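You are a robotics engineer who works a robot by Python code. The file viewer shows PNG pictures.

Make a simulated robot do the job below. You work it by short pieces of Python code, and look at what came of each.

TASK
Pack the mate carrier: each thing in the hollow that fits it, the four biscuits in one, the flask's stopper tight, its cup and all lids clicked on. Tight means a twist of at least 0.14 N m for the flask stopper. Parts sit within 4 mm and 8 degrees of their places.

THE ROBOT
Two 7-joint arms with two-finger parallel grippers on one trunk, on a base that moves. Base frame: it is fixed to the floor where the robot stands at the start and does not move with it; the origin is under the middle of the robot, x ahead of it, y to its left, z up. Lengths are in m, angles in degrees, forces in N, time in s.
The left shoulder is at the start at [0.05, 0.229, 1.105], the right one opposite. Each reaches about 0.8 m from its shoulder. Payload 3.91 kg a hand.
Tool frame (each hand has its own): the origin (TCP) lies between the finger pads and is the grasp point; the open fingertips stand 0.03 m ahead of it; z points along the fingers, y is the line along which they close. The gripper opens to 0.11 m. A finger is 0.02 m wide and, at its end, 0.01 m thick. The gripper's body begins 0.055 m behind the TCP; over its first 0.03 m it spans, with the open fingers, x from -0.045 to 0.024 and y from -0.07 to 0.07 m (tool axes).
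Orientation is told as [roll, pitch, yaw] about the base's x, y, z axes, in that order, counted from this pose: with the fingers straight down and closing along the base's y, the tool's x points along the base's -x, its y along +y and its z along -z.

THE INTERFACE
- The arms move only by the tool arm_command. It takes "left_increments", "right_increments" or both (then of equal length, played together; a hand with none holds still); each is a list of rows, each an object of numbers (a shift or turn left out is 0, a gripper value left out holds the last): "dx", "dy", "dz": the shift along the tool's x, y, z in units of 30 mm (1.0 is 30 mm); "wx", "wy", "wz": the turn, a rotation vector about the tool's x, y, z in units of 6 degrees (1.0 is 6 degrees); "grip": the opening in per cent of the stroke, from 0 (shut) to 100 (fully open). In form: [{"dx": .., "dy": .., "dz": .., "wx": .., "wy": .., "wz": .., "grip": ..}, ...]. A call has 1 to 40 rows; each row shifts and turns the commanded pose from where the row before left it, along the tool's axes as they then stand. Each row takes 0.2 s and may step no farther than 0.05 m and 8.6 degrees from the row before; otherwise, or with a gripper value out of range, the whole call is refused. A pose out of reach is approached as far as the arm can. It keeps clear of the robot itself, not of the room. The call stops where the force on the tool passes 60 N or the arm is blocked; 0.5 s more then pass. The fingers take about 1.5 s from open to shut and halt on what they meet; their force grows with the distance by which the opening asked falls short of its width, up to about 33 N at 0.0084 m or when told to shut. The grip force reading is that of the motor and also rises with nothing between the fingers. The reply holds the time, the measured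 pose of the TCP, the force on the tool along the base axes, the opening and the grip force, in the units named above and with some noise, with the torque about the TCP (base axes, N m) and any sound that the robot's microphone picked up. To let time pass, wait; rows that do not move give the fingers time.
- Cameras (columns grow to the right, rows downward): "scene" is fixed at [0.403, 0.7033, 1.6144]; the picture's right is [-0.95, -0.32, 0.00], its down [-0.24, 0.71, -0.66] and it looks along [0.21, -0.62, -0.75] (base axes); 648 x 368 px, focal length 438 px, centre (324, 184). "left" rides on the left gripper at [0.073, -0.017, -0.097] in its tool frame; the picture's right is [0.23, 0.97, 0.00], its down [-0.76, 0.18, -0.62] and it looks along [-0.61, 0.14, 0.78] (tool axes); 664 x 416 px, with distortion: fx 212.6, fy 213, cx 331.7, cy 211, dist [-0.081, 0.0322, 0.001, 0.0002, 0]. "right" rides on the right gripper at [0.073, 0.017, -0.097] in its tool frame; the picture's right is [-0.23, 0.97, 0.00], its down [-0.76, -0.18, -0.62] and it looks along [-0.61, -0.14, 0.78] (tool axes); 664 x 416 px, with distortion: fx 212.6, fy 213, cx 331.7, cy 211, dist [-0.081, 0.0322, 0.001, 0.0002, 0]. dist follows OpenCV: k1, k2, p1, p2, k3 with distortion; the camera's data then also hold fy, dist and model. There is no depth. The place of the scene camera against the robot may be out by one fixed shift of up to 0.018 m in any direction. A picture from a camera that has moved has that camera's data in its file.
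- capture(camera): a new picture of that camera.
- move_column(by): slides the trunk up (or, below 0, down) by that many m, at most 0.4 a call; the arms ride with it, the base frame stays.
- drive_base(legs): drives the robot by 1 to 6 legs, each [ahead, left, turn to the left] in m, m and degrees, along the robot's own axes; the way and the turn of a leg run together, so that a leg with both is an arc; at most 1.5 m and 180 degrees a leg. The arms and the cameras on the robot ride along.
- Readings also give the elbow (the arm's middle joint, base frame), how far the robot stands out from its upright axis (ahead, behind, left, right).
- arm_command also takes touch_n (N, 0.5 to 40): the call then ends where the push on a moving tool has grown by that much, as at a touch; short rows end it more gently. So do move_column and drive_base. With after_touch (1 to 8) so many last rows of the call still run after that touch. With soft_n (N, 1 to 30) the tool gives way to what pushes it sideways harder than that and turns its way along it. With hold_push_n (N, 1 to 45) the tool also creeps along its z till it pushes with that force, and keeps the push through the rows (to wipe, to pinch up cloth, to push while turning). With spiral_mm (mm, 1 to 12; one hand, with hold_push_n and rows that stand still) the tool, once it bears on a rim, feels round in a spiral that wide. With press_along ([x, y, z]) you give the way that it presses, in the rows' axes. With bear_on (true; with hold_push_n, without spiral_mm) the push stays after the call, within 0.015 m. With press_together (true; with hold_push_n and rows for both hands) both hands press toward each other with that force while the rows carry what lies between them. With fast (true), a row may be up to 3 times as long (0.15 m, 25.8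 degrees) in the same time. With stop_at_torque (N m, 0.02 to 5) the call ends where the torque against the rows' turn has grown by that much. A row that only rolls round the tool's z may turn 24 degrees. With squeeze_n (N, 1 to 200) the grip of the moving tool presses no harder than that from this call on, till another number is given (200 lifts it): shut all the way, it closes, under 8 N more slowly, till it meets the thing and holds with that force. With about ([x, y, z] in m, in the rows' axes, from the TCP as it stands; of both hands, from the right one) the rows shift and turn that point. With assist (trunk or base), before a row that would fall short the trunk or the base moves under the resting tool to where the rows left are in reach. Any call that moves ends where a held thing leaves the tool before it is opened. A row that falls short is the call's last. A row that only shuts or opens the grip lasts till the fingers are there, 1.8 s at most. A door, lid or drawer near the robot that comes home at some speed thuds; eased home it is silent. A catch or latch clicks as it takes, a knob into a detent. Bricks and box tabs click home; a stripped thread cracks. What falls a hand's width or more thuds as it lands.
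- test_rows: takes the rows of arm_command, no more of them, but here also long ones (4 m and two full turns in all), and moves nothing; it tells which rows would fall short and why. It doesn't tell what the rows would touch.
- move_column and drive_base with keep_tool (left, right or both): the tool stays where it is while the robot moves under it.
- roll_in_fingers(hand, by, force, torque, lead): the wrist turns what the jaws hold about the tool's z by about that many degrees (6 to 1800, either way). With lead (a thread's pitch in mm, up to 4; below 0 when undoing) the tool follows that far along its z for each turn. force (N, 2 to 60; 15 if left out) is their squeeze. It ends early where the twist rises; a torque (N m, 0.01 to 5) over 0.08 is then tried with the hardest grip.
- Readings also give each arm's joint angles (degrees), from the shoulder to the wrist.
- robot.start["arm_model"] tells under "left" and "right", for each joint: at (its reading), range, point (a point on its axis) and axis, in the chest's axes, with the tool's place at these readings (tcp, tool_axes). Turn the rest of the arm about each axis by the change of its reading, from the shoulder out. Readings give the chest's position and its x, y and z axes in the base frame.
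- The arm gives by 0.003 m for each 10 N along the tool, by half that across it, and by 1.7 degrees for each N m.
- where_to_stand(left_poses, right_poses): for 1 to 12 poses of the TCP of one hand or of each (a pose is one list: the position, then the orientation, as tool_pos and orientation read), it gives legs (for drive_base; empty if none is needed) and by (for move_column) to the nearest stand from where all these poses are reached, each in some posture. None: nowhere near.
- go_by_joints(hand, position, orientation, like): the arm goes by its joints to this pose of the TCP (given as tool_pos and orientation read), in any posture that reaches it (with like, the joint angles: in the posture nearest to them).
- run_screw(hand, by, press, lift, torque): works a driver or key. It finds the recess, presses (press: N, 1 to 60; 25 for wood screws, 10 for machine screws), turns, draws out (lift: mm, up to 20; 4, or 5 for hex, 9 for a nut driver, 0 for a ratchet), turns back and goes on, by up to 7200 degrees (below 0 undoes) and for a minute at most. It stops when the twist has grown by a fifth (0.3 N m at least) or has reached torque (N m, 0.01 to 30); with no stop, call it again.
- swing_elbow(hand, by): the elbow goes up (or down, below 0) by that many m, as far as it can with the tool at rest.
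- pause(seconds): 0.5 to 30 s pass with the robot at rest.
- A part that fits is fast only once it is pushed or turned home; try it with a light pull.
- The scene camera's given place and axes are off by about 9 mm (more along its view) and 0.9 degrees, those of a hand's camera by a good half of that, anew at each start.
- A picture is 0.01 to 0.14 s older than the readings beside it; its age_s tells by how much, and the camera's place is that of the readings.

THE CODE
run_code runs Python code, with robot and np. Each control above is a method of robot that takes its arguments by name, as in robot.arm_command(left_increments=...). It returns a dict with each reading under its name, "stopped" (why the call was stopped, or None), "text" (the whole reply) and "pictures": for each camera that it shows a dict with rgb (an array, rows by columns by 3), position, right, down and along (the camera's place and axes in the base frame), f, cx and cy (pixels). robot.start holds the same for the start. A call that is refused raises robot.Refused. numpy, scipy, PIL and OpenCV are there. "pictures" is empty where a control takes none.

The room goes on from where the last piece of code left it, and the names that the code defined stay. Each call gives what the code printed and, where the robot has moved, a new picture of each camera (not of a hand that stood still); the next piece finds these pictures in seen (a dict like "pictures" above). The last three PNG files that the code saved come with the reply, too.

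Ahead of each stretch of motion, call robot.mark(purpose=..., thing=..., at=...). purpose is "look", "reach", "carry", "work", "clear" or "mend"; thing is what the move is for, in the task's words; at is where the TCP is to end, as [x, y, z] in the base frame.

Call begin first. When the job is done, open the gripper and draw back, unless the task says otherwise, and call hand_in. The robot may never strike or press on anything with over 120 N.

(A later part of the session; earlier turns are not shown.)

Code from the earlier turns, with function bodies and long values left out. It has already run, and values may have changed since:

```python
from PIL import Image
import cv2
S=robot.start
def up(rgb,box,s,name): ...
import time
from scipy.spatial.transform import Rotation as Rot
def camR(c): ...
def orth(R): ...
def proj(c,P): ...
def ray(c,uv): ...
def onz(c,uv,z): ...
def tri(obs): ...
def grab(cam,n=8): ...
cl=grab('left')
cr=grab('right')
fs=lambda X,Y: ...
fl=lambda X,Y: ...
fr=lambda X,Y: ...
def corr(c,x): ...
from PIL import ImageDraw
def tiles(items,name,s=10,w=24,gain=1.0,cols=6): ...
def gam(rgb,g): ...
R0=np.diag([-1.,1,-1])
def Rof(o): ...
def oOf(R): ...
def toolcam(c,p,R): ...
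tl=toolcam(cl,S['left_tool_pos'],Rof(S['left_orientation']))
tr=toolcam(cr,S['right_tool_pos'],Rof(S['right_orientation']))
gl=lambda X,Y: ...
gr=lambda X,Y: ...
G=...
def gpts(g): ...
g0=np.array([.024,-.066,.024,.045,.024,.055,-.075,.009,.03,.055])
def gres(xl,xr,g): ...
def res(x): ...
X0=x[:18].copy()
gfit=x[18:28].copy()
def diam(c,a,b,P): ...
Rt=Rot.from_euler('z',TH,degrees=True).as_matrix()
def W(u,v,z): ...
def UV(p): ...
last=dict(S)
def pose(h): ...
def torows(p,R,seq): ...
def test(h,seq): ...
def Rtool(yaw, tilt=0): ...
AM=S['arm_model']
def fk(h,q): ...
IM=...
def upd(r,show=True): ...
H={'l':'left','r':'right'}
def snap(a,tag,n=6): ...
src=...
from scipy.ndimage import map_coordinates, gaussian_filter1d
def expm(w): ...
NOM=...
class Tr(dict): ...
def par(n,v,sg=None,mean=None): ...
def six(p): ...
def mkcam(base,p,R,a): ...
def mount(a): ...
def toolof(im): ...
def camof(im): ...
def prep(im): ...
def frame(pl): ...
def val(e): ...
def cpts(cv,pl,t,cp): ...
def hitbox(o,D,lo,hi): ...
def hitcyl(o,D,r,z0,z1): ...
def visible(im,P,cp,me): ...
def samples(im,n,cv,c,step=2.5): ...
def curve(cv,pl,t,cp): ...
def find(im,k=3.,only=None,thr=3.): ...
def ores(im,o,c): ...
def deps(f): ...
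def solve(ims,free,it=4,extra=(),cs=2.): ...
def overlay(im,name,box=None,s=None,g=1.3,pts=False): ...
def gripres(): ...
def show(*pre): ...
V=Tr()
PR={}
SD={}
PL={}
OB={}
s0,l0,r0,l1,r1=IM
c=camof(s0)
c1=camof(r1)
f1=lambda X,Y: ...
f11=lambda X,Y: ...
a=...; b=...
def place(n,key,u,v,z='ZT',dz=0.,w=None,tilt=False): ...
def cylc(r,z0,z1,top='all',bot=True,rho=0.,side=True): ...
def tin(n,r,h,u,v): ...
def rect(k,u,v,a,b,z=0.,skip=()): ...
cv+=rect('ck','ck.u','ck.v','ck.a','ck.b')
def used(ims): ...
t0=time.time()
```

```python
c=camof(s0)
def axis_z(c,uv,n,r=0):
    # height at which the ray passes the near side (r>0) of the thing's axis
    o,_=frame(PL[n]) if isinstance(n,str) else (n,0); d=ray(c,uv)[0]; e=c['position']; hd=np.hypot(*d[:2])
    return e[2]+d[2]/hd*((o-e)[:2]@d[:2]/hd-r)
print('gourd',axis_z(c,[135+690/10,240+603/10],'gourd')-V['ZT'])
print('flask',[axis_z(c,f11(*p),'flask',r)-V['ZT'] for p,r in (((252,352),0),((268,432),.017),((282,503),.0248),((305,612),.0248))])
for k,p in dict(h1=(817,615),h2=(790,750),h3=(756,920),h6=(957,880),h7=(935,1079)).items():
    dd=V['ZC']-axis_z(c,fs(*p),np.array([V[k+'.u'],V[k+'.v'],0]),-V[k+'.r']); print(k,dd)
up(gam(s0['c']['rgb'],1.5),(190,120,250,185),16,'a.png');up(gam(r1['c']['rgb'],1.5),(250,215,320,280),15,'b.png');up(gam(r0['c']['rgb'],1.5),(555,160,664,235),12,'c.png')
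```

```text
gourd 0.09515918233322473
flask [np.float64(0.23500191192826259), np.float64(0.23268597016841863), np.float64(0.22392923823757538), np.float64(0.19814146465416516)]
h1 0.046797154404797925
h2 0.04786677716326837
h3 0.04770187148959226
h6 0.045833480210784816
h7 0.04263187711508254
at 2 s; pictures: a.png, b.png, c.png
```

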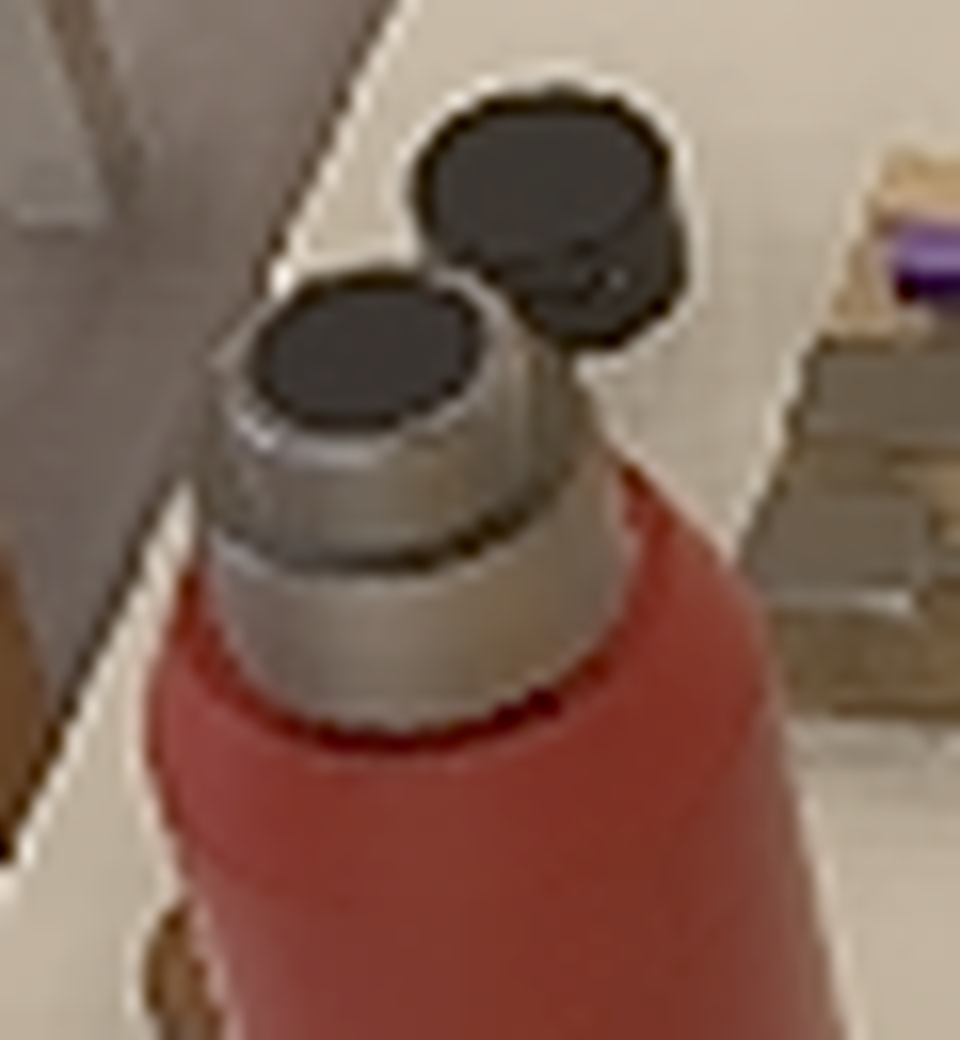

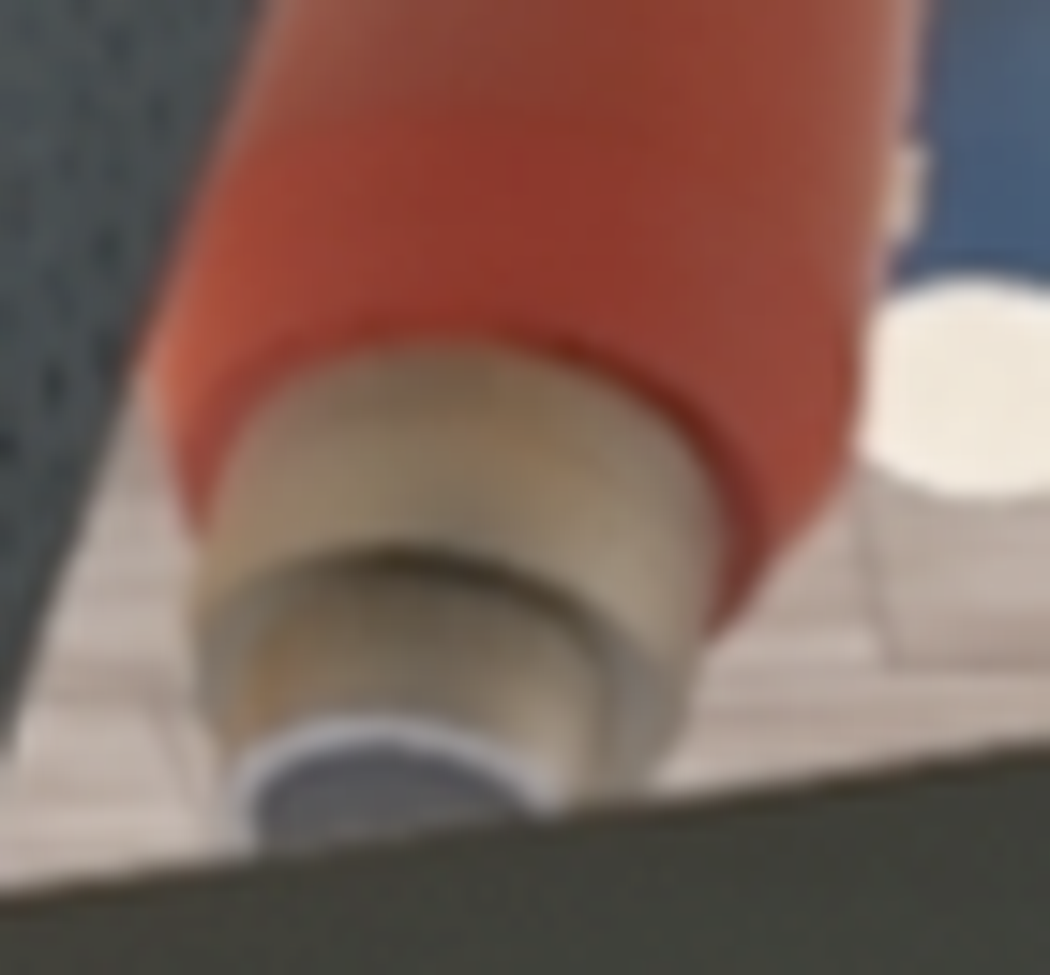

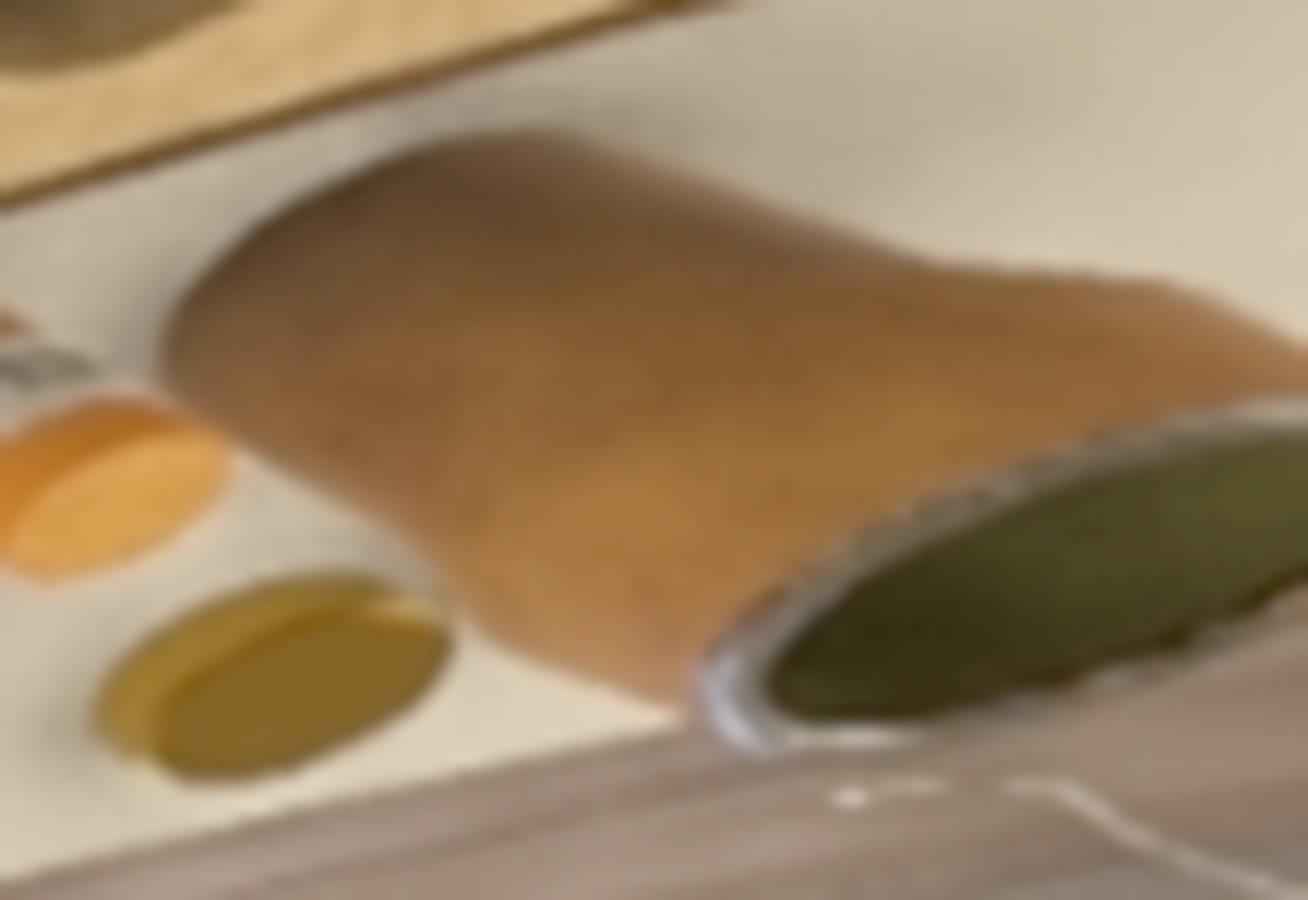

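```python
for k,v in dict(h2=.095,r2=.033,r3=.029).items(): par('gourd.'+k,v,.005)
for k,v in dict(h2=.198,h3=.223,r3=.0175,h4=.235,r4=.0148).items(): par('flask.'+k,v,.003)
OB['gourd']['solid']=[('c','gourd.r',0.,.093),('c',.038,.064,.078)]
OB['flask']['curves']=cylc('flask.r',0.,'flask.h1',top=None)+cylc('flask.r2','flask.h2','flask.h3')+cylc('flask.r3','flask.h3','flask.h4',bot=False)+[('c','flask.r4','flask.h4','all',0.)]
for k in (2,1.5,1.2):
    for im in IM: find(im,k)
    e=solve(IM,used(IM),3,[gripres])
print(e); show('Z','flask','g','orange')
src2=r'''
def Rw(w): return expm([0,0,np.radians(w[3])])@R0@expm([0,np.radians(w[4]),0])@expm([np.radians(w[5]),0,0])
def wof(p,R,near=0):
    a=Rot.from_matrix(R@R0.T).as_euler('ZYX',degrees=True)
    return np.r_[p,near+(a[0]-near+180)%360-180,a[1],-a[2]]
def wp(p,yaw,tilt=0,g=None,sp=1.,b=.04,roll=0): return dict(w=np.r_[p,yaw,tilt,roll].astype(float),g=g,sp=sp,b=b)
def plan(a,wps,acc=.22,start=None):
    w0=CUR[a] if start is None else start
    Wp=[w0]+[q['w'] for q in wps]; pts=[w0]; seg=[0]; cur=w0
    ln=lambda d:max(np.linalg.norm(d[:3]),1e-6)
    for i in range(1,len(Wp)):
        if i<len(Wp)-1 and wps[i-1]['b']>0:
            b=wps[i-1]['b']; d0,d1=Wp[i]-Wp[i-1],Wp[i+1]-Wp[i]; b0,b1=b,max(b,wps[i-1].get('b1',b)); b0=max(b,wps[i-1].get('b0',b))
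            A=Wp[i]-d0*min(b0/ln(d0),.5 if i>1 else 1); B=Wp[i]+d1*min(b1/ln(d1),.5 if i<len(Wp)-2 else 1)
        else: A=Wp[i]; B=None
        for t in np.linspace(0,1,60)[1:]: pts.append(cur+(A-cur)*t); seg.append(i-1)
        cur=A
        if B is not None:
            for t in np.linspace(0,1,40)[1:]: pts.append((1-t)**2*A+2*t*(1-t)*Wp[i]+t*t*B); seg.append(i-1 if t<.5 else i)
            cur=B
    pts=np.array(pts); d=np.diff(pts,axis=0)
    ds=np.maximum(np.maximum(np.linalg.norm(d[:,:3],axis=1)/.044,np.linalg.norm(d[:,3:],axis=1)/7.8),1e-9)
    v=np.array([wps[s]['sp'] for s in seg],float); v[0]=v[-1]=.04
    for i in range(len(ds)): v[i+1]=min(v[i+1],np.sqrt(v[i]**2+2*acc*ds[i]))
    for i in range(len(ds))[::-1]: v[i]=min(v[i],np.sqrt(v[i+1]**2+2*acc*.7*ds[i]))
    T=np.r_[0,np.cumsum(ds*2/(v[1:]+v[:-1]))]; n=int(np.ceil(T[-1])); out=[]
    for t in np.arange(1,n+1)/n*T[-1]:
        w=np.array([np.interp(t,T,pts[:,j]) for j in range(6)]); s=seg[min(np.searchsorted(T,t),len(seg)-1)]
        out.append((w,wps[s]['g']))
    return out
def rowsof(a,pl): return torows(CUR[a][:3],Rw(CUR[a]),[(w[:3],Rw(w),g) for w,g in pl])
def chest(): return Rt.T@np.array(last['chest position']),Rt.T@np.array(last['chest axes']).T
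def ikstep(h,q,p,R,n=12):
    lo,hi=np.array(AM[h]['range']).T
    for _ in range(n):
        p0,R0_,pts=fk(h,q); e=np.r_[p-p0,.3*cv2.Rodrigues(R@R0_.T)[0].ravel()]
        if np.linalg.norm(e)<3e-4: break
        J=[]
        for i in range(7):
            qq=q.copy(); qq[i]+=.1; p1,R1,_=fk(h,qq); J.append(np.r_[p1-p0,.3*cv2.Rodrigues(R1@R0_.T)[0].ravel()]/.1)
        J=np.array(J).T; dq=J.T@np.linalg.solve(J@J.T+1e-8*np.eye(6),e); J[:,(q+dq>hi)|(q+dq<lo)]=0
        dq=J.T@np.linalg.solve(J@J.T+1e-8*np.eye(6),e); q=np.clip(q+dq*min(1,10/abs(dq).max()),lo,hi)
    return q,np.linalg.norm(e),pts
def sim(a,pl,every=4):
    h=H[a]; q=np.array(last[h+'_joint angles'],float); cp,cR=chest()
    for i,(w,g) in enumerate(pl):
        q,e,pts=ikstep(h,q,cR.T@(w[:3]-cp),cR.T@Rw(w))
        if i%every==every-1 or i==len(pl)-1: print(a,i,np.round(w,3),'q',q.round(0),'elbow',(cp+cR@pts[3]).round(2),'err %.3f'%e)
def tst(**pls):
    t=robot.test_rows(**{H[a]+'_increments':r for a,r in padrows(pls).items()})['text']; print('test:',[len(p) for p in pls.values()],t); return 'short' not in t
def padrows(pls):
    rows={a:rowsof(a,p) for a,p in pls.items()}; n=max(map(len,rows.values()))
    return {a:r+[{'dx':0.}]*(n-len(r)) for a,r in rows.items()}
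KNOWN=set(S)
def brief(r,arms):
    for a in arms:
        h=H[a]; p,R=pose(h)
        print(a,'t',r.get('clock'),'at',wof(Rt.T@p,Rt.T@R,CUR[a][3]).round(4),'F',(Rt.T@np.array(r[h+'_contact_force'])).round(1),'T',r[h+'_torque'],'op',r[h+'_opening'],r[h+'_grip_force'],'q',np.round(r[h+'_joint angles']),'elb',UV(r[h+'_elbow']).round(2))
    x={k:v for k,v in r.items() if k not in KNOWN}
    if r['stopped'] or x: print('  stopped:',r['stopped'],x)
    rest=[l for l in r['text'].split('\n') if l.split(':')[0] not in r]
    if rest: print('  text:',rest)
def go(l=None,r=None,**kw):
    pls={a:p for a,p in (('l',l),('r',r)) if p is not None}
    res=upd(robot.arm_command(**{H[a]+'_increments':x for a,x in padrows(pls).items()},**kw),False)
    for a,p in pls.items():
        if res['stopped'] or 'hold_push_n' in kw or 'soft_n' in kw: q,R=pose(H[a]); CUR[a]=wof(Rt.T@q,Rt.T@R,CUR[a][3])
        else: CUR[a]=p[-1][0].copy()
    brief(res,pls); return res
def mark(purpose,thing,p): robot.mark(purpose=purpose,thing=thing,at=[float(x) for x in Rt@np.array(p[:3])])
def pos(n): return frame(PL[n])[0]
def hole(k):
    o,R=frame(PL['car']); return o+R@np.array([V[k+'.u'],V[k+'.v'],0])
Z=lambda z:np.array([0,0,z])
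def look(a,free=(),ks=(5,3,1.5,1.2),setcur=True,pre=None):
    im=snap(a,a+str(len(IM)),4); prep(im)
    if pre: pre(im)
    fr=([im['tag']+'.d%d'%i for i in range(6)] if a!='s' else [])+list(free)
    for k in ks: find(im,k); e=solve([im],fr,3)
    if a!='s':
        w=wof(*toolof(im),CUR[a][3]); print(im['tag'],'fit %.2f'%e,'n',sum(len(o[2]) for o in im['obs']),'vis-cmd',((w-CUR[a])*[1e3,1e3,1e3,1,1,1]).round(2),'vis-read',(six(im['tag']+'.d')*1e3).round(1))
        im['cmd']=CUR[a].copy()
        if setcur: CUR[a]=w
    if free: print('  ','  '.join('%s=%.1f(%+.1f)'%(k,V[k]*1e3,(V[k]-PR.get(k,(V[k],))[0])*1e3) for k in free))
    return im
'''
open('mot.py','w').write(src2); exec(src2)
CUR={'l':wof(*toolof(l1)),'r':wof(*toolof(r1))}; print(CUR)
o=pos('orange'); top=o[2]+V['orange.h']
pl_=plan('l',[wp([o[0],o[1],top+.09],20,g=.052,b=.045),wp([o[0],o[1],top+.006],20,sp=.5)])
pr_=plan('r',[wp([.66,-.08,1.04],0,g=.024,b=.08),wp([.775,-.127,.93],0,g=.024),wp([.775,-.127,.875],0,sp=.5)])
sim('l',pl_);sim('r',pr_);tst(l=pl_,r=pr_)
```

```text
0.11330547834297412
ZT=797.0(1.7)  ZC=854.1(1.6)
flask.r=35.9(0.1)  flask.h1=180.1(10.0)  flask.r2=23.9(0.1)  flask.h2=198.7(0.5)  flask.h3=223.0(0.6)  flask.r3=16.5(0.2)  flask.h4=235.6(0.6)  flask.u=804.8(1.3)  flask.v=57.1(0.7)  flask.r4=13.4(0.2)
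g0=22.3(0.6)  g1=-62.0(1.1)  g2=25.0(0.3)  g3=45.5(0.5)  g4=21.8(0.6)  g5=54.1(0.7)  g6=-72.1(1.1)  g7=9.0(0.2)  g8=29.8(0.9)  g9=55.0(0.4)  green.r=29.3(0.1)  green.h=114.6(0.3)  green.u=585.1(0.9)  green.v=-67.8(0.7)  gourd.r=32.2(0.1)  gourd.h1=50.0(0.0)  gourd.r2=32.1(0.2)  gourd.h2=97.3(0.3)  gourd.r3=29.0(0.1)  gourd.u=774.7(1.2)  gourd.v=295.6(0.8)
orange.r=15.3(0.1)  orange.h=77.1(0.3)  orange.u=724.8(1.1)  orange.v=190.4(0.7)
{'l': array([0.4802, 0.4129, 1.1612, 9.7382, 0.0355, 0.0316]), 'r': array([ 0.6509,  0.145 ,  1.1052,  9.7402, -0.0721, -0.0009])}
l 3 [ 0.531  0.366  1.12  11.881  0.028  0.025] q [ -21.  145.   51.  117.  -39.   80. -121.] elbow [0.32 0.58 1.35] err 0.000
l 7 [ 0.64   0.268  1.033 16.423  0.012  0.011] q [-66. 147.  93. 108. -75.  91. -96.] elbow [0.46 0.59 1.21] err 0.054
l 11 [ 0.719  0.196  0.956 19.747  0.001  0.001] q [-66. 147.  71. 109. -73.  65. -99.] elbow [0.46 0.59 1.21] err 0.146
l 15 [ 0.725  0.19   0.885 20.     0.     0.   ] q [-66. 147.  63. 111. -76.  56. -99.] elbow [0.47 0.59 1.21] err 0.167
l 16 [ 0.725  0.19   0.88  20.     0.     0.   ] q [-66. 147.  62. 111. -77.  55. -99.] elbow [0.47 0.59 1.21] err 0.169
r 3 [ 0.654  0.07   1.083  6.491 -0.048 -0.001] q [  96.   39.  -66.  108.  -76.  115. -104.] elbow [ 0.6  -0.19  1.14] err 0.000
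r 7 [ 0.682 -0.079  1.022  0.441 -0.003 -0.   ] q [  86.   66.  -65.  112.  -83.  110. -123.] elbow [ 0.51 -0.3   1.1 ] err 0.000
r 11 [ 0.767 -0.124  0.928  0.     0.     0.   ] q [  77.   63.  -71.   93.  -95.   98. -141.] elbow [ 0.52 -0.29  1.08] err 0.000
r 15 [ 0.775 -0.127  0.875  0.     0.     0.   ] q [  72.   62.  -73.   90.  -98.   91. -143.] elbow [ 0.52 -0.29  1.06] err 0.000
test: [17, 16] left hand would fall short: row 7, 8, 9, 10, 11, 12, 13 (row 7: joint 1, 2 at its end (1 is at the shoulder); short by 0.04 m and 1.0 degrees; another posture of the arm reaches the last pose; with assist the robot looks for a place from which the rows are in reach)
at 2 s; pictures: scene
```

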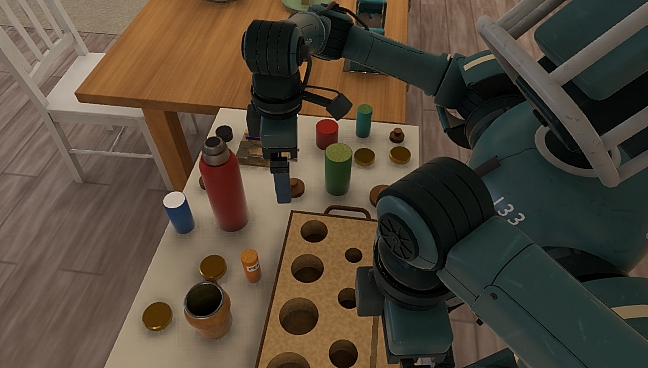

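```python
cp,cR=chest()
wt=np.r_[o[0],o[1],top+.085,20,0,0]
q1,e,pts=ikstep('left',np.array([85,45,-85,70,-90,90,-110.]),cR.T@(wt[:3]-cp),cR.T@Rw(wt),40); print(q1,e,cp+cR@pts[3])
q0=np.array(last['left_joint angles'])
for t in np.linspace(0,1,11):
    p,R,pts=fk('left',q0+(q1-q0)*t); print((cp+cR@p).round(3),(cR@R)[:,2].round(2),(cp+cR@pts[3]).round(2))
mark('reach','straw',pr_[-1][0]); go(r=pr_)
im=look('r'); overlay(im,'a.png')
```

```text
[  92.2695    1.5367  -85.0006   69.9616  -89.6031   95.5327 -101.226 ] 8.876197284527503e-05 [0.5528 0.4354 1.1201]
[0.48  0.413 1.164] [ 0. -0. -1.] [0.26 0.62 1.32]
[0.496 0.489 1.178] [ 0.14 -0.17 -0.98] [0.22 0.66 1.27]
[0.506 0.555 1.162] [ 0.25 -0.33 -0.91] [0.2  0.68 1.2 ]
[0.525 0.596 1.122] [ 0.31 -0.47 -0.83] [0.2  0.7  1.13]
[0.56  0.6   1.069] [ 0.3  -0.6  -0.74] [0.24 0.7  1.07]
[0.607 0.565 1.021] [ 0.22 -0.7  -0.68] [0.29 0.69 1.02]
[0.655 0.497 0.987] [ 0.1  -0.73 -0.67] [0.36 0.66 1.  ]
[0.692 0.409 0.969] [-0.04 -0.69 -0.72] [0.43 0.62 1.  ]
[0.712 0.319 0.961] [-0.14 -0.55 -0.83] [0.49 0.57 1.03]
[0.719 0.244 0.958] [-0.13 -0.3  -0.94] [0.53 0.5  1.07]
[0.725 0.19  0.959] [ 0.  0. -1.] [0.55 0.44 1.12]
r t 5.9 at [ 0.7752 -0.1267  0.8739  0.2     0.     -0.    ] F [-0.3  0.5 -1. ] T [-0.02, 0.02, -0.01] op 0.0243 0.0 q [  88.   62.  -94.   90.  -91.   84. -143.] elb [ 0.53 -0.29  1.1 ]
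  stopped: None {"right joints allow a turn about the tool's z of": [310.0, -30.0]}
r5 fit 0.38 n 195 vis-cmd [ 0.3   0.93 -0.3   0.22  0.09  0.18] vis-read [-0.7  1.3  1.  -2.4  1.   0.4]
at 6 s; pictures: scene, right, a.png
```

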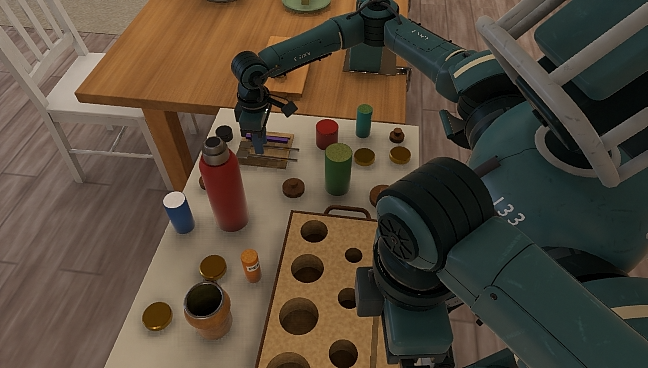

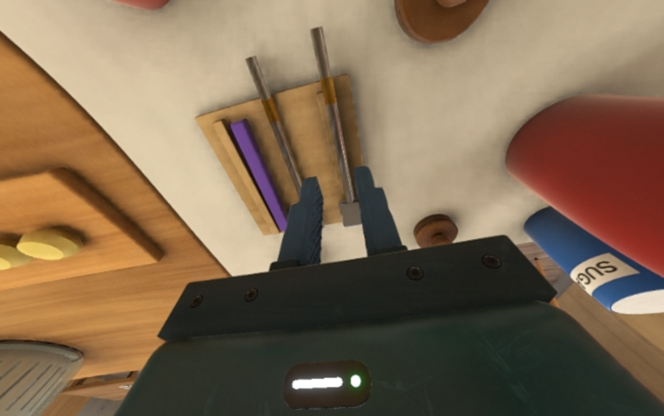

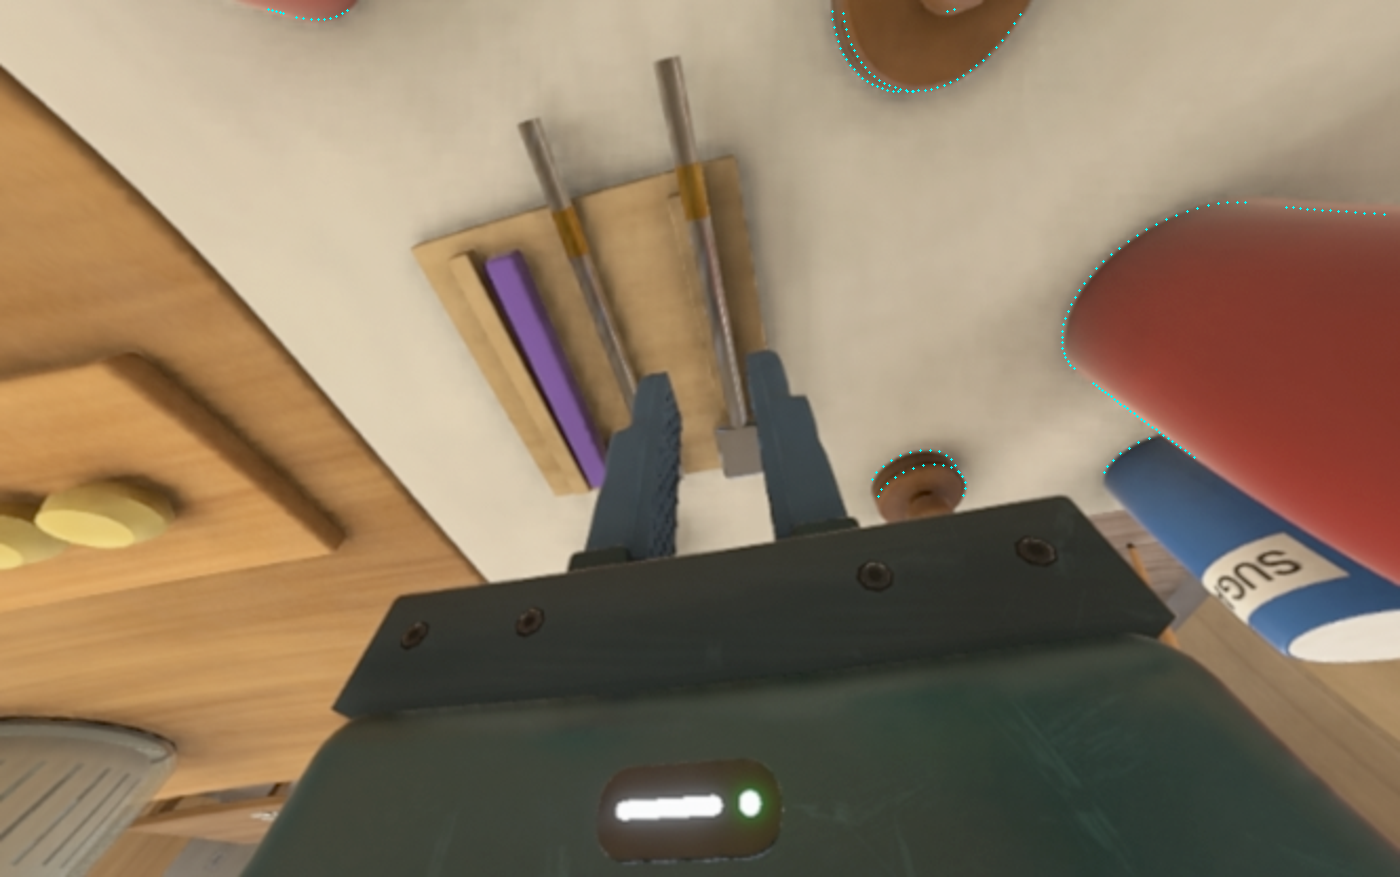

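```python
KNOWN|={"right joints allow a turn about the tool's z of","left joints allow a turn about the tool's z of"}
wt=np.r_[o[0]-.01,o[1]+.01,top+.11,20,0,0]
mark('reach','orange peel tin',[o[0],o[1],top+.006])
r=upd(robot.go_by_joints(hand='left',position=[float(x) for x in Rt@wt[:3]],orientation=[float(x) for x in oOf(Rt@Rw(wt))],like=[95,3,-85,70,-88,96,-102]),False)
p,R=pose('left'); CUR['l']=wof(Rt.T@p,Rt.T@R,20); brief(r,'l')
if not r['stopped'] and np.linalg.norm(CUR['l'][:3]-wt[:3])<.006:
    im=look('l')
    p=plan('l',[wp([o[0],o[1],top+.06],20,g=.05,b=.03),wp([o[0],o[1],top+.006],20,g=.05,sp=.45)])
    if tst(l=p): go(l=p); im=look('l'); overlay(im,'a.png')
```

```text
Traceback (most recent call last):
  File "code18", line 5, in <module>
    r=upd(robot.go_by_joints(hand='left',position=[float(x) for x in Rt@wt[:3]],orientation=[float(x) for x in oOf(Rt@Rw(wt))],like=[95,3,-85,70,-88,96,-102]),False)
          ~~~~~~~~~~~~~~~~~~^^^^^^^^^^^^^^^^^^^^^^^^^^^^^^^^^^^^^^^^^^^^^^^^^^^^^^^^^^^^^^^^^^^^^^^^^^^^^^^^^^^^^^^^^^^^^^^^^^^^^^^^^^^^^^^^^^^^^^^^^^^^^^^^^^
Refused: it found no way there; nothing moved
at 6 s; pictures: scene
```

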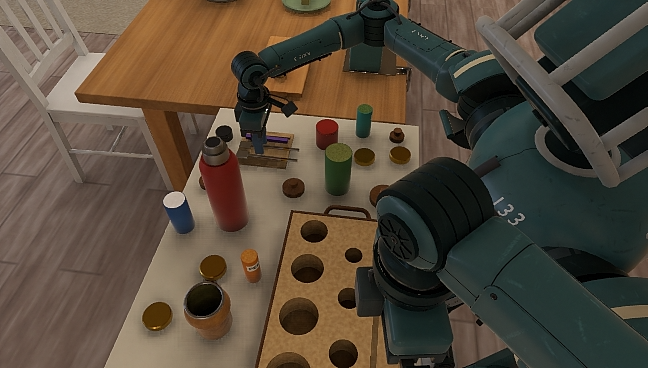

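```python
def dev(h,q0,q1):
    P=np.array([cp+cR@fk(h,q0+(q1-q0)*t)[0] for t in np.linspace(0,1,21)]); d=P[-1]-P[0]; d/=np.linalg.norm(d); e=P-P[0]
    return np.linalg.norm(e-np.outer(e@d,d),axis=1).max(),P[:,2].min(),min((cp+cR@fk(h,q0+(q1-q0)*t)[2][3])[2] for t in np.linspace(0,1,21))
for nm,wt in (('orange',np.r_[.715,.2,.985,20,0,0]),('gourd',np.r_[.77,.30,1.0,10,0,0]),('mid',np.r_[.66,.33,1.0,10,0,0]),('mid2',np.r_[.62,.3,1.02,15,0,0])):
    for sd in ([60,40,-45,80,-110,110,-110],[75,30,-65,80,-100,105,-110],[95,20,-90,80,-85,90,-105],[115,20,-120,80,-70,70,-105]):
        q1,e,pts=ikstep('left',np.array(sd,float),cR.T@(wt[:3]-cp),cR.T@Rw(wt),40); print(nm,q1.round(0),round(e,4),np.round(dev('left',q0,q1),3))
```

```text
orange [  84.    1.  -67.   73. -103.  110. -101.] 0.0 [0.25  0.964 0.982]
orange [  85.    1.  -69.   73. -102.  108. -101.] 0.0 [0.247 0.967 0.985]
orange [  98.    4.  -89.   73.  -83.   94. -100.] 0.0 [0.215 0.985 1.014]
orange [ 114.    1. -112.   73.  -61.   79. -105.] 0.0001 [0.182 0.985 1.032]
gourd [  87.    9.  -66.   64. -104.  109. -128.] 0.0 [0.264 0.969 1.001]
gourd [  88.    9.  -68.   64. -102.  108. -128.] 0.0002 [0.261 0.971 1.003]
gourd [  99.   12.  -89.   64.  -83.   96. -127.] 0.0002 [0.234 0.982 1.025]
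gourd [ 112.    9. -113.   64.  -62.   84. -131.] 0.0 [0.204 0.982 1.039]
mid [  82.   26.  -64.   99.  -95.  113. -110.] 0.0 [0.199 0.993 1.017]
mid [  81.   26.  -64.   99.  -95.  113. -110.] 0.0003 [0.2   0.993 1.017]
mid [ 100.   30.  -87.   99.  -80.   96. -110.] 0.0 [0.176 1.    1.053]
mid [ 121.   26. -115.   99.  -64.   77. -117.] 0.0 [0.148 1.    1.072]
mid2 [ 86.  25. -66. 106. -87. 112. -94.] 0.0 [0.177 1.017 1.025]
mid2 [ 86.  25. -66. 106. -87. 112. -94.] 0.0002 [0.177 1.017 1.025]
mid2 [102.  29. -85. 106. -77.  97. -96.] 0.0 [0.157 1.02  1.055]
mid2 [ 125.   25. -112.  106.  -60.   77. -104.] 0.0 [0.129 1.02  1.077]
at 6 s; pictures: none, as the robot has not moved
```

```python
wt=np.r_[.69,.225,1.0,20,0,0]
q1,e,pts=ikstep('left',np.array([114,8,-108,80,-64,80,-102.]),cR.T@(wt[:3]-cp),cR.T@Rw(wt),40); print(q1.round(),dev('left',q0,q1))
mark('reach','orange peel tin',[o[0],o[1],top+.006])
r=upd(robot.go_by_joints(hand='left',position=[float(x) for x in Rt@wt[:3]],orientation=[float(x) for x in oOf(Rt@Rw(wt))],like=[float(x) for x in q1]),False)
p,R=pose('left'); CUR['l']=wof(Rt.T@p,Rt.T@R,20); brief(r,'l')
if not r['stopped'] and np.linalg.norm(CUR['l'][:3]-wt[:3])<.006:
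    im=look('l')
    p=plan('l',[wp([o[0],o[1],top+.07],20,g=.05,b=.03,sp=.6),wp([o[0],o[1],top+.006],20,g=.05,sp=.45)])
    if tst(l=p): go(l=p); im=look('l'); overlay(im,'a.png')
```

```text
[ 115.    9. -108.   83.  -64.   81. -101.] (np.float64(0.1684038019587206), np.float64(0.999980413228831), np.float64(1.044280078862033))
Traceback (most recent call last):
  File "code20", line 5, in <module>
    r=upd(robot.go_by_joints(hand='left',position=[float(x) for x in Rt@wt[:3]],orientation=[float(x) for x in oOf(Rt@Rw(wt))],like=[float(x) for x in q1]),False)
          ~~~~~~~~~~~~~~~~~~^^^^^^^^^^^^^^^^^^^^^^^^^^^^^^^^^^^^^^^^^^^^^^^^^^^^^^^^^^^^^^^^^^^^^^^^^^^^^^^^^^^^^^^^^^^^^^^^^^^^^^^^^^^^^^^^^^^^^^^^^^^^^^^
Refused: it found no way there; nothing moved
at 6 s; pictures: scene
```

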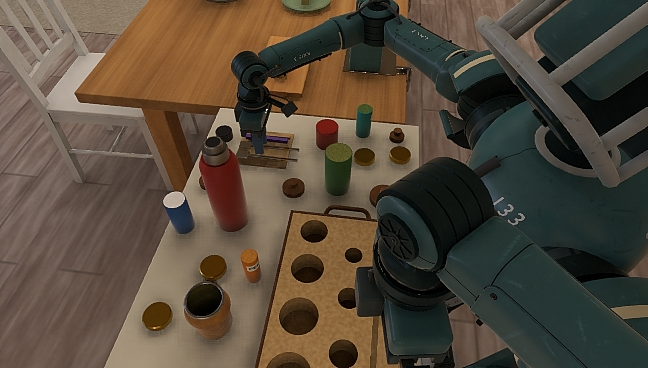

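```python
r=None
for wt in (np.r_[.68,.235,1.03,20,0,0],np.r_[.64,.275,1.04,17,0,0],np.r_[.60,.31,1.06,15,0,0],np.r_[.56,.345,1.09,13,0,0]):
    q1,e,pts=ikstep('left',np.array([116,20,-100,100,-66,85,-102.]),cR.T@(wt[:3]-cp),cR.T@Rw(wt),40); print(q1.round(),dev('left',q0,q1))
    try:
        r=upd(robot.go_by_joints(hand='left',position=[float(x) for x in Rt@wt[:3]],orientation=[float(x) for x in oOf(Rt@Rw(wt))],like=[float(x) for x in q1]),False); break
    except robot.Refused as ex: print(ex)
if r:
    p,R=pose('left'); CUR['l']=wof(Rt.T@p,Rt.T@R,20); brief(r,'l'); im=look('l')
```

```text
[ 115.   12. -102.   85.  -66.   86. -100.] (np.float64(0.16596727249783352), np.float64(1.0299807187524153), np.float64(1.0487725128089946))
it found no way there; nothing moved
[ 117.   22. -101.   98.  -65.   87. -100.] (np.float64(0.14402925178736822), np.float64(1.0399830576158184), np.float64(1.064849466402122))
it found no way there; nothing moved
[ 121.   31.  -99.  108.  -63.   89. -100.] (np.float64(0.12625947069539376), np.float64(1.0599866486079879), np.float64(1.0799011793481215))
it found no way there; nothing moved
[ 125.   39.  -96.  115.  -59.   94. -102.] (np.float64(0.111837758109878), np.float64(1.0899866087589016), np.float64(1.0942061910341445))
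it found no way there; nothing moved
at 6 s; pictures: scene
```

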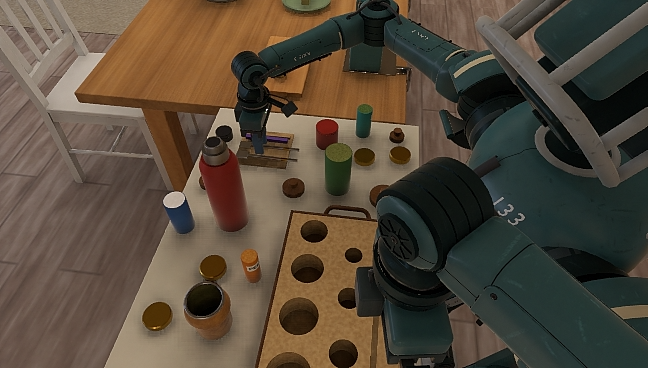

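```python
def dev(h,q0,q1):
    F_=[fk(h,q0+(q1-q0)*t) for t in np.linspace(0,1,21)]
    P=np.array([cp+cR@f[0] for f in F_]); d=P[-1]-P[0]; e=P-P[0]; t=np.clip(e@d/(d@d),0,1)
    return np.round([np.linalg.norm(e-np.outer(t,d),axis=1).max(),np.linalg.norm(e-np.outer(np.linspace(0,1,21),d),axis=1).max(),P[:,2].min(),max(np.degrees(np.arccos(-f[1][2,2].clip(-1,1))) for f in F_)],3)
for wt in (np.r_[.68,.235,1.03,20,0,0],np.r_[.60,.31,1.06,15,0,0],np.r_[.56,.345,1.09,13,0,0],np.r_[.6,.42,1.03,13,0,0],np.r_[.66,.42,1.03,13,0,0],np.r_[.58,.5,1.03,13,0,0]):
    q1,e,pts=ikstep('left',np.array([116,20,-100,100,-66,85,-102.]),cR.T@(wt[:3]-cp),cR.T@Rw(wt),40); print(wt[:3],q1.round(),dev('left',q0,q1))
for via in ([.45,.58,1.0],[.5,.6,1.02],[.42,.54,1.02],[.45,.62,.98]):
    p=plan('l',[wp(via,10,g=.05,b=.06),wp([.66,.40,1.0],15,g=.05,b=.1),wp([o[0],o[1],top+.11],20,g=.05,b=.04),wp([o[0],o[1],top+.006],20,sp=.5)])
    print(via); tst(l=p)
```

```text
[0.68  0.235 1.03 ] [ 115.   12. -102.   85.  -66.   86. -100.] [ 0.166  0.214  1.03  52.509]
[0.6  0.31 1.06] [ 121.   31.  -99.  108.  -63.   89. -100.] [ 0.129  0.164  1.06  42.704]
[0.56  0.345 1.09 ] [ 125.   39.  -96.  115.  -59.   94. -102.] [ 0.12   0.146  1.09  38.73 ]
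[0.6  0.42 1.03] [ 119.   49. -104.  112.  -69.   91. -115.] [ 0.142  0.144  1.03  33.069]
[0.66 0.42 1.03] [ 116.   41. -104.   98.  -70.   91. -122.] [ 0.16   0.163  1.027 37.563]
[0.58 0.5  1.03] [ 121.   62. -105.  113.  -72.   96. -126.] [ 0.13   0.133  1.028 26.519]
[0.45, 0.58, 1.0]
test: [25] left hand would fall short: row 15, 16, 17, 18, 19, 20, 22, 23 (row 15: joint 1, 2 at its end (1 is at the shoulder); short by 0.044 m and 1.0 degrees; another posture of the arm reaches the last pose; with assist the robot looks for a place from which the rows are in reach)
[0.5, 0.6, 1.02]
test: [24] left hand would fall short: row 14, 15, 16, 17, 18, 19, 20, 22, 24 (row 14: joint 1, 2 at its end (1 is at the shoulder); short by 0.032 m and 1.0 degrees; another posture of the arm reaches the last pose; with assist the robot looks for a place from which the rows are in reach)
[0.42, 0.54, 1.02]
test: [24] left hand would fall short: row 14, 15, 16, 17, 18, 19, 21, 22, 24 (row 14: joint 1, 2 at its end (1 is at the shoulder); short by 0.039 m and 1.0 degrees; another posture of the arm reaches the last pose; with assist the robot looks for a place from which the rows are in reach)
[0.45, 0.62, 0.98]
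test: [26] left hand would fall short: row 16, 17, 18, 19, 20, 21, 22, 23, 25 (row 16: joint 1, 2 at its end (1 is at the shoulder); short by 0.034 m and 1.0 degrees; another posture of the arm reaches the last pose; with assist the robot looks for a place from which the rows are in reach)
at 6 s; pictures: scene
```

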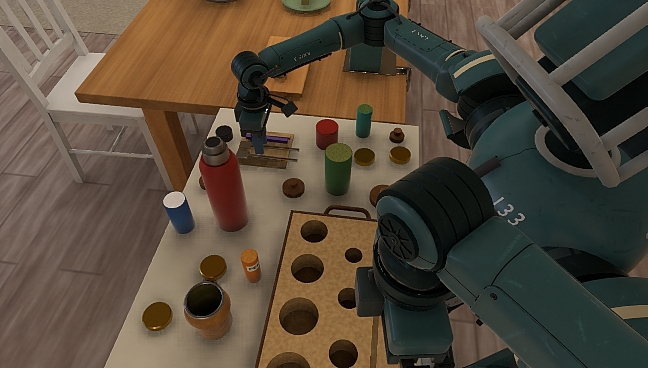

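```python
def jpath(h,qs,n,g=None):
    out=[]; qs=np.array(qs); near=CUR[h[0]][3]
    for t in np.arange(1,n+1)/n:
        s=t*t*(3-2*t)*.5+.5*t; q=np.array([np.interp(s,np.linspace(0,1,len(qs)),qs[:,j]) for j in range(7)])
        p,R,_=fk(h,q); w=wof(cp+cR@p,orth(cR@R),near); near=w[3]; out.append((w,g))
    return out
wt=np.r_[.715,.2,.985,20,0,0]
for sd in ([60,40,-45,80,-110,110,-110],[95,20,-90,80,-85,90,-105],[115,20,-120,80,-70,70,-105]):
    q1,e,pts=ikstep('left',np.array(sd,float),cR.T@(wt[:3]-cp),cR.T@Rw(wt),40)
    p=jpath('left',[q0,q1],24); tst(l=p)
p=plan('l',[wp([o[0],o[1],top+.11],20,g=.052,b=.045,sp=.3),wp([o[0],o[1],top+.006],20,sp=.5)]); tst(l=p)
for via in ([.48,.45,.93],[.5,.6,1.25],[.55,.45,1.28],[.55,.7,1.1],[.6,.75,1.0],[.55,.65,.9]):
    p=plan('l',[wp(via,10,g=.05,b=.06),wp([o[0],o[1],top+.11],20,g=.05,b=.04),wp([o[0],o[1],top+.006],20,sp=.5)])
    print(via); tst(l=p)
```

```text
test: [24] every row is in reach
test: [24] left hand would fall short: row 18, 19, 20, 21, 22, 23, 24 (row 18: joint 1, 2 at its end (1 is at the shoulder); short by 0.014 m and 2.0 degrees; another posture of the arm reaches the last pose; with assist the robot looks for a place from which the rows are in reach)
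test: [24] left hand would fall short: row 17, 18, 19, 20, 21, 22, 23, 24 (row 17: joint 1, 2 at its end (1 is at the shoulder); short by 0.008 m and 1.0 degrees; another posture of the arm reaches the last pose; with assist the robot looks for a place from which the rows are in reach)
test: [35] left hand would fall short: row 14, 15, 16, 17, 18, 19, 20, 21, 22, 23, 24, 25, 26, 27, 28, 29, 30, 34 (row 14: joint 2 at its end (1 is at the shoulder); short by 0.015 m and 0.0 degrees; another posture of the arm reaches the last pose; with assist the robot looks for a place from which the rows are in reach)
[0.48, 0.45, 0.93]
test: [22] left hand would fall short: row 12, 13, 14, 15, 16, 17, 18, 19, 20, 22 (row 12: joint 1, 2 at its end (1 is at the shoulder); short by 0.039 m and 1.0 degrees; another posture of the arm reaches the last pose; with assist the robot looks for a place from which the rows are in reach)
[0.5, 0.6, 1.25]
test: [25] left hand would fall short: row 14, 15, 16, 17, 18, 19, 20 (row 14: joint 2 at its end (1 is at the shoulder); short by 0.029 m and 0.0 degrees; another posture of the arm reaches the last pose; with assist the robot looks for a place from which the rows are in reach)
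[0.55, 0.45, 1.28]
test: [22] left hand would fall short: row 9, 10, 11, 12, 13, 14, 15, 16 (row 9: joint 2 at its end (1 is at the shoulder); short by 0.037 m and 1.0 degrees; another posture of the arm reaches the last pose; with assist the robot looks for a place from which the rows are in reach)
[0.55, 0.7, 1.1]
test: [27] left hand would fall short: row 17, 18, 19, 20, 21, 22, 23, 25 (row 17: joint 1, 2 at its end (1 is at the shoulder); short by 0.038 m and 1.0 degrees; another posture of the arm reaches the last pose; with assist the robot looks for a place from which the rows are in reach)
[0.6, 0.75, 1.0]
test: [30] left hand would fall short: row 19, 20, 21, 22, 23, 24, 25, 27, 28, 30 (row 19: joint 1, 2 at its end (1 is at the shoulder); short by 0.004 m and 0.0 degrees; another posture of the arm reaches the last pose; with assist the robot looks for a place from which the rows are in reach)
[0.55, 0.65, 0.9]
test: [27] left hand would fall short: row 17, 18, 19, 20, 21, 22, 23, 24, 25, 27 (row 17: joint 1, 2 at its end (1 is at the shoulder); short by 0.031 m and 1.0 degrees; another posture of the arm reaches the last pose; with assist the robot looks for a place from which the rows are in reach)
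at 6 s; pictures: scene
```

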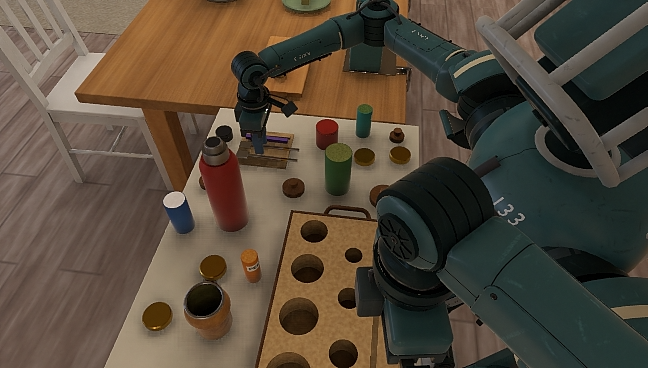

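```python
def maxstep(a,p):
    rows=rowsof(a,p); return max(np.linalg.norm([r['dx'],r['dy'],r['dz']])*.03 for r in rows),max(np.linalg.norm([r['wx'],r['wy'],r['wz']])*6 for r in rows)
oks=[]
for z,n,j3 in ((.975,24,-45),(.995,24,-45),(.985,26,-45),(.985,24,-52),(.985,24,-35),(.985,25,-42)):
    wt=np.r_[.72,.195,z,20,0,0]
    q1,e,pts=ikstep('left',np.array([60,40,j3,80,-110,110,-110.]),cR.T@(wt[:3]-cp),cR.T@Rw(wt),40)
    p=jpath('left',[q0,q1],n,.05); print(q1.round(),maxstep('l',p),min(w[2] for w,g in p)); oks.append(tst(l=p))
if oks[-1] and sum(oks)>=5:
    mark('reach','orange peel tin',[o[0],o[1],top+.006]); go(l=p); im=look('l'); overlay(im,'a.png')
```

```text
[  82.   -0.  -67.   72. -105.  109. -102.] (np.float64(0.04789612719877011), np.float64(6.494160058433264)) 0.9535004725173469
test: [24] every row is in reach
[  85.   -0.  -67.   71. -103.  110. -102.] (np.float64(0.04770709425412224), np.float64(6.553868950422942)) 0.9714352264370055
test: [24] every row is in reach
[  84.   -0.  -67.   71. -104.  109. -102.] (np.float64(0.044245593683426884), np.float64(6.031954266766727)) 0.9625732080509363
test: [26] every row is in reach
[  85.   -0.  -68.   71. -103.  108. -102.] (np.float64(0.04776090621753036), np.float64(6.555330471602775)) 0.9645314132529976
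test: [24] every row is in reach
[  83.   -0.  -67.   71. -104.  110. -102.] (np.float64(0.04779364876729694), np.float64(6.51139468633442)) 0.9617926408675213
test: [24] every row is in reach
[  83.   -1.  -67.   71. -105.  110. -102.] (np.float64(0.0460693043983442), np.float64(6.248153666598228)) 0.9616058540770109
test: [25] every row is in reach
l t 11.8 at [ 0.7201  0.1966  0.9859 20.1     0.1    -0.2   ] F [ 0.6  0.2 -0.1] T [-0.02, 0.02, 0.06] op 0.0503 0.1 q [  91.    1.  -77.   70.  -94.  103. -101.] elb [0.55 0.44 1.11]
l6 fit 0.14 n 791 vis-cmd [ 1.27 -0.66  0.73 -0.02 -0.12 -0.36] vis-read [-0.2 -1.3 -1.1  3.  -0.8 -1.6]
at 12 s; pictures: scene, left, a.png
```

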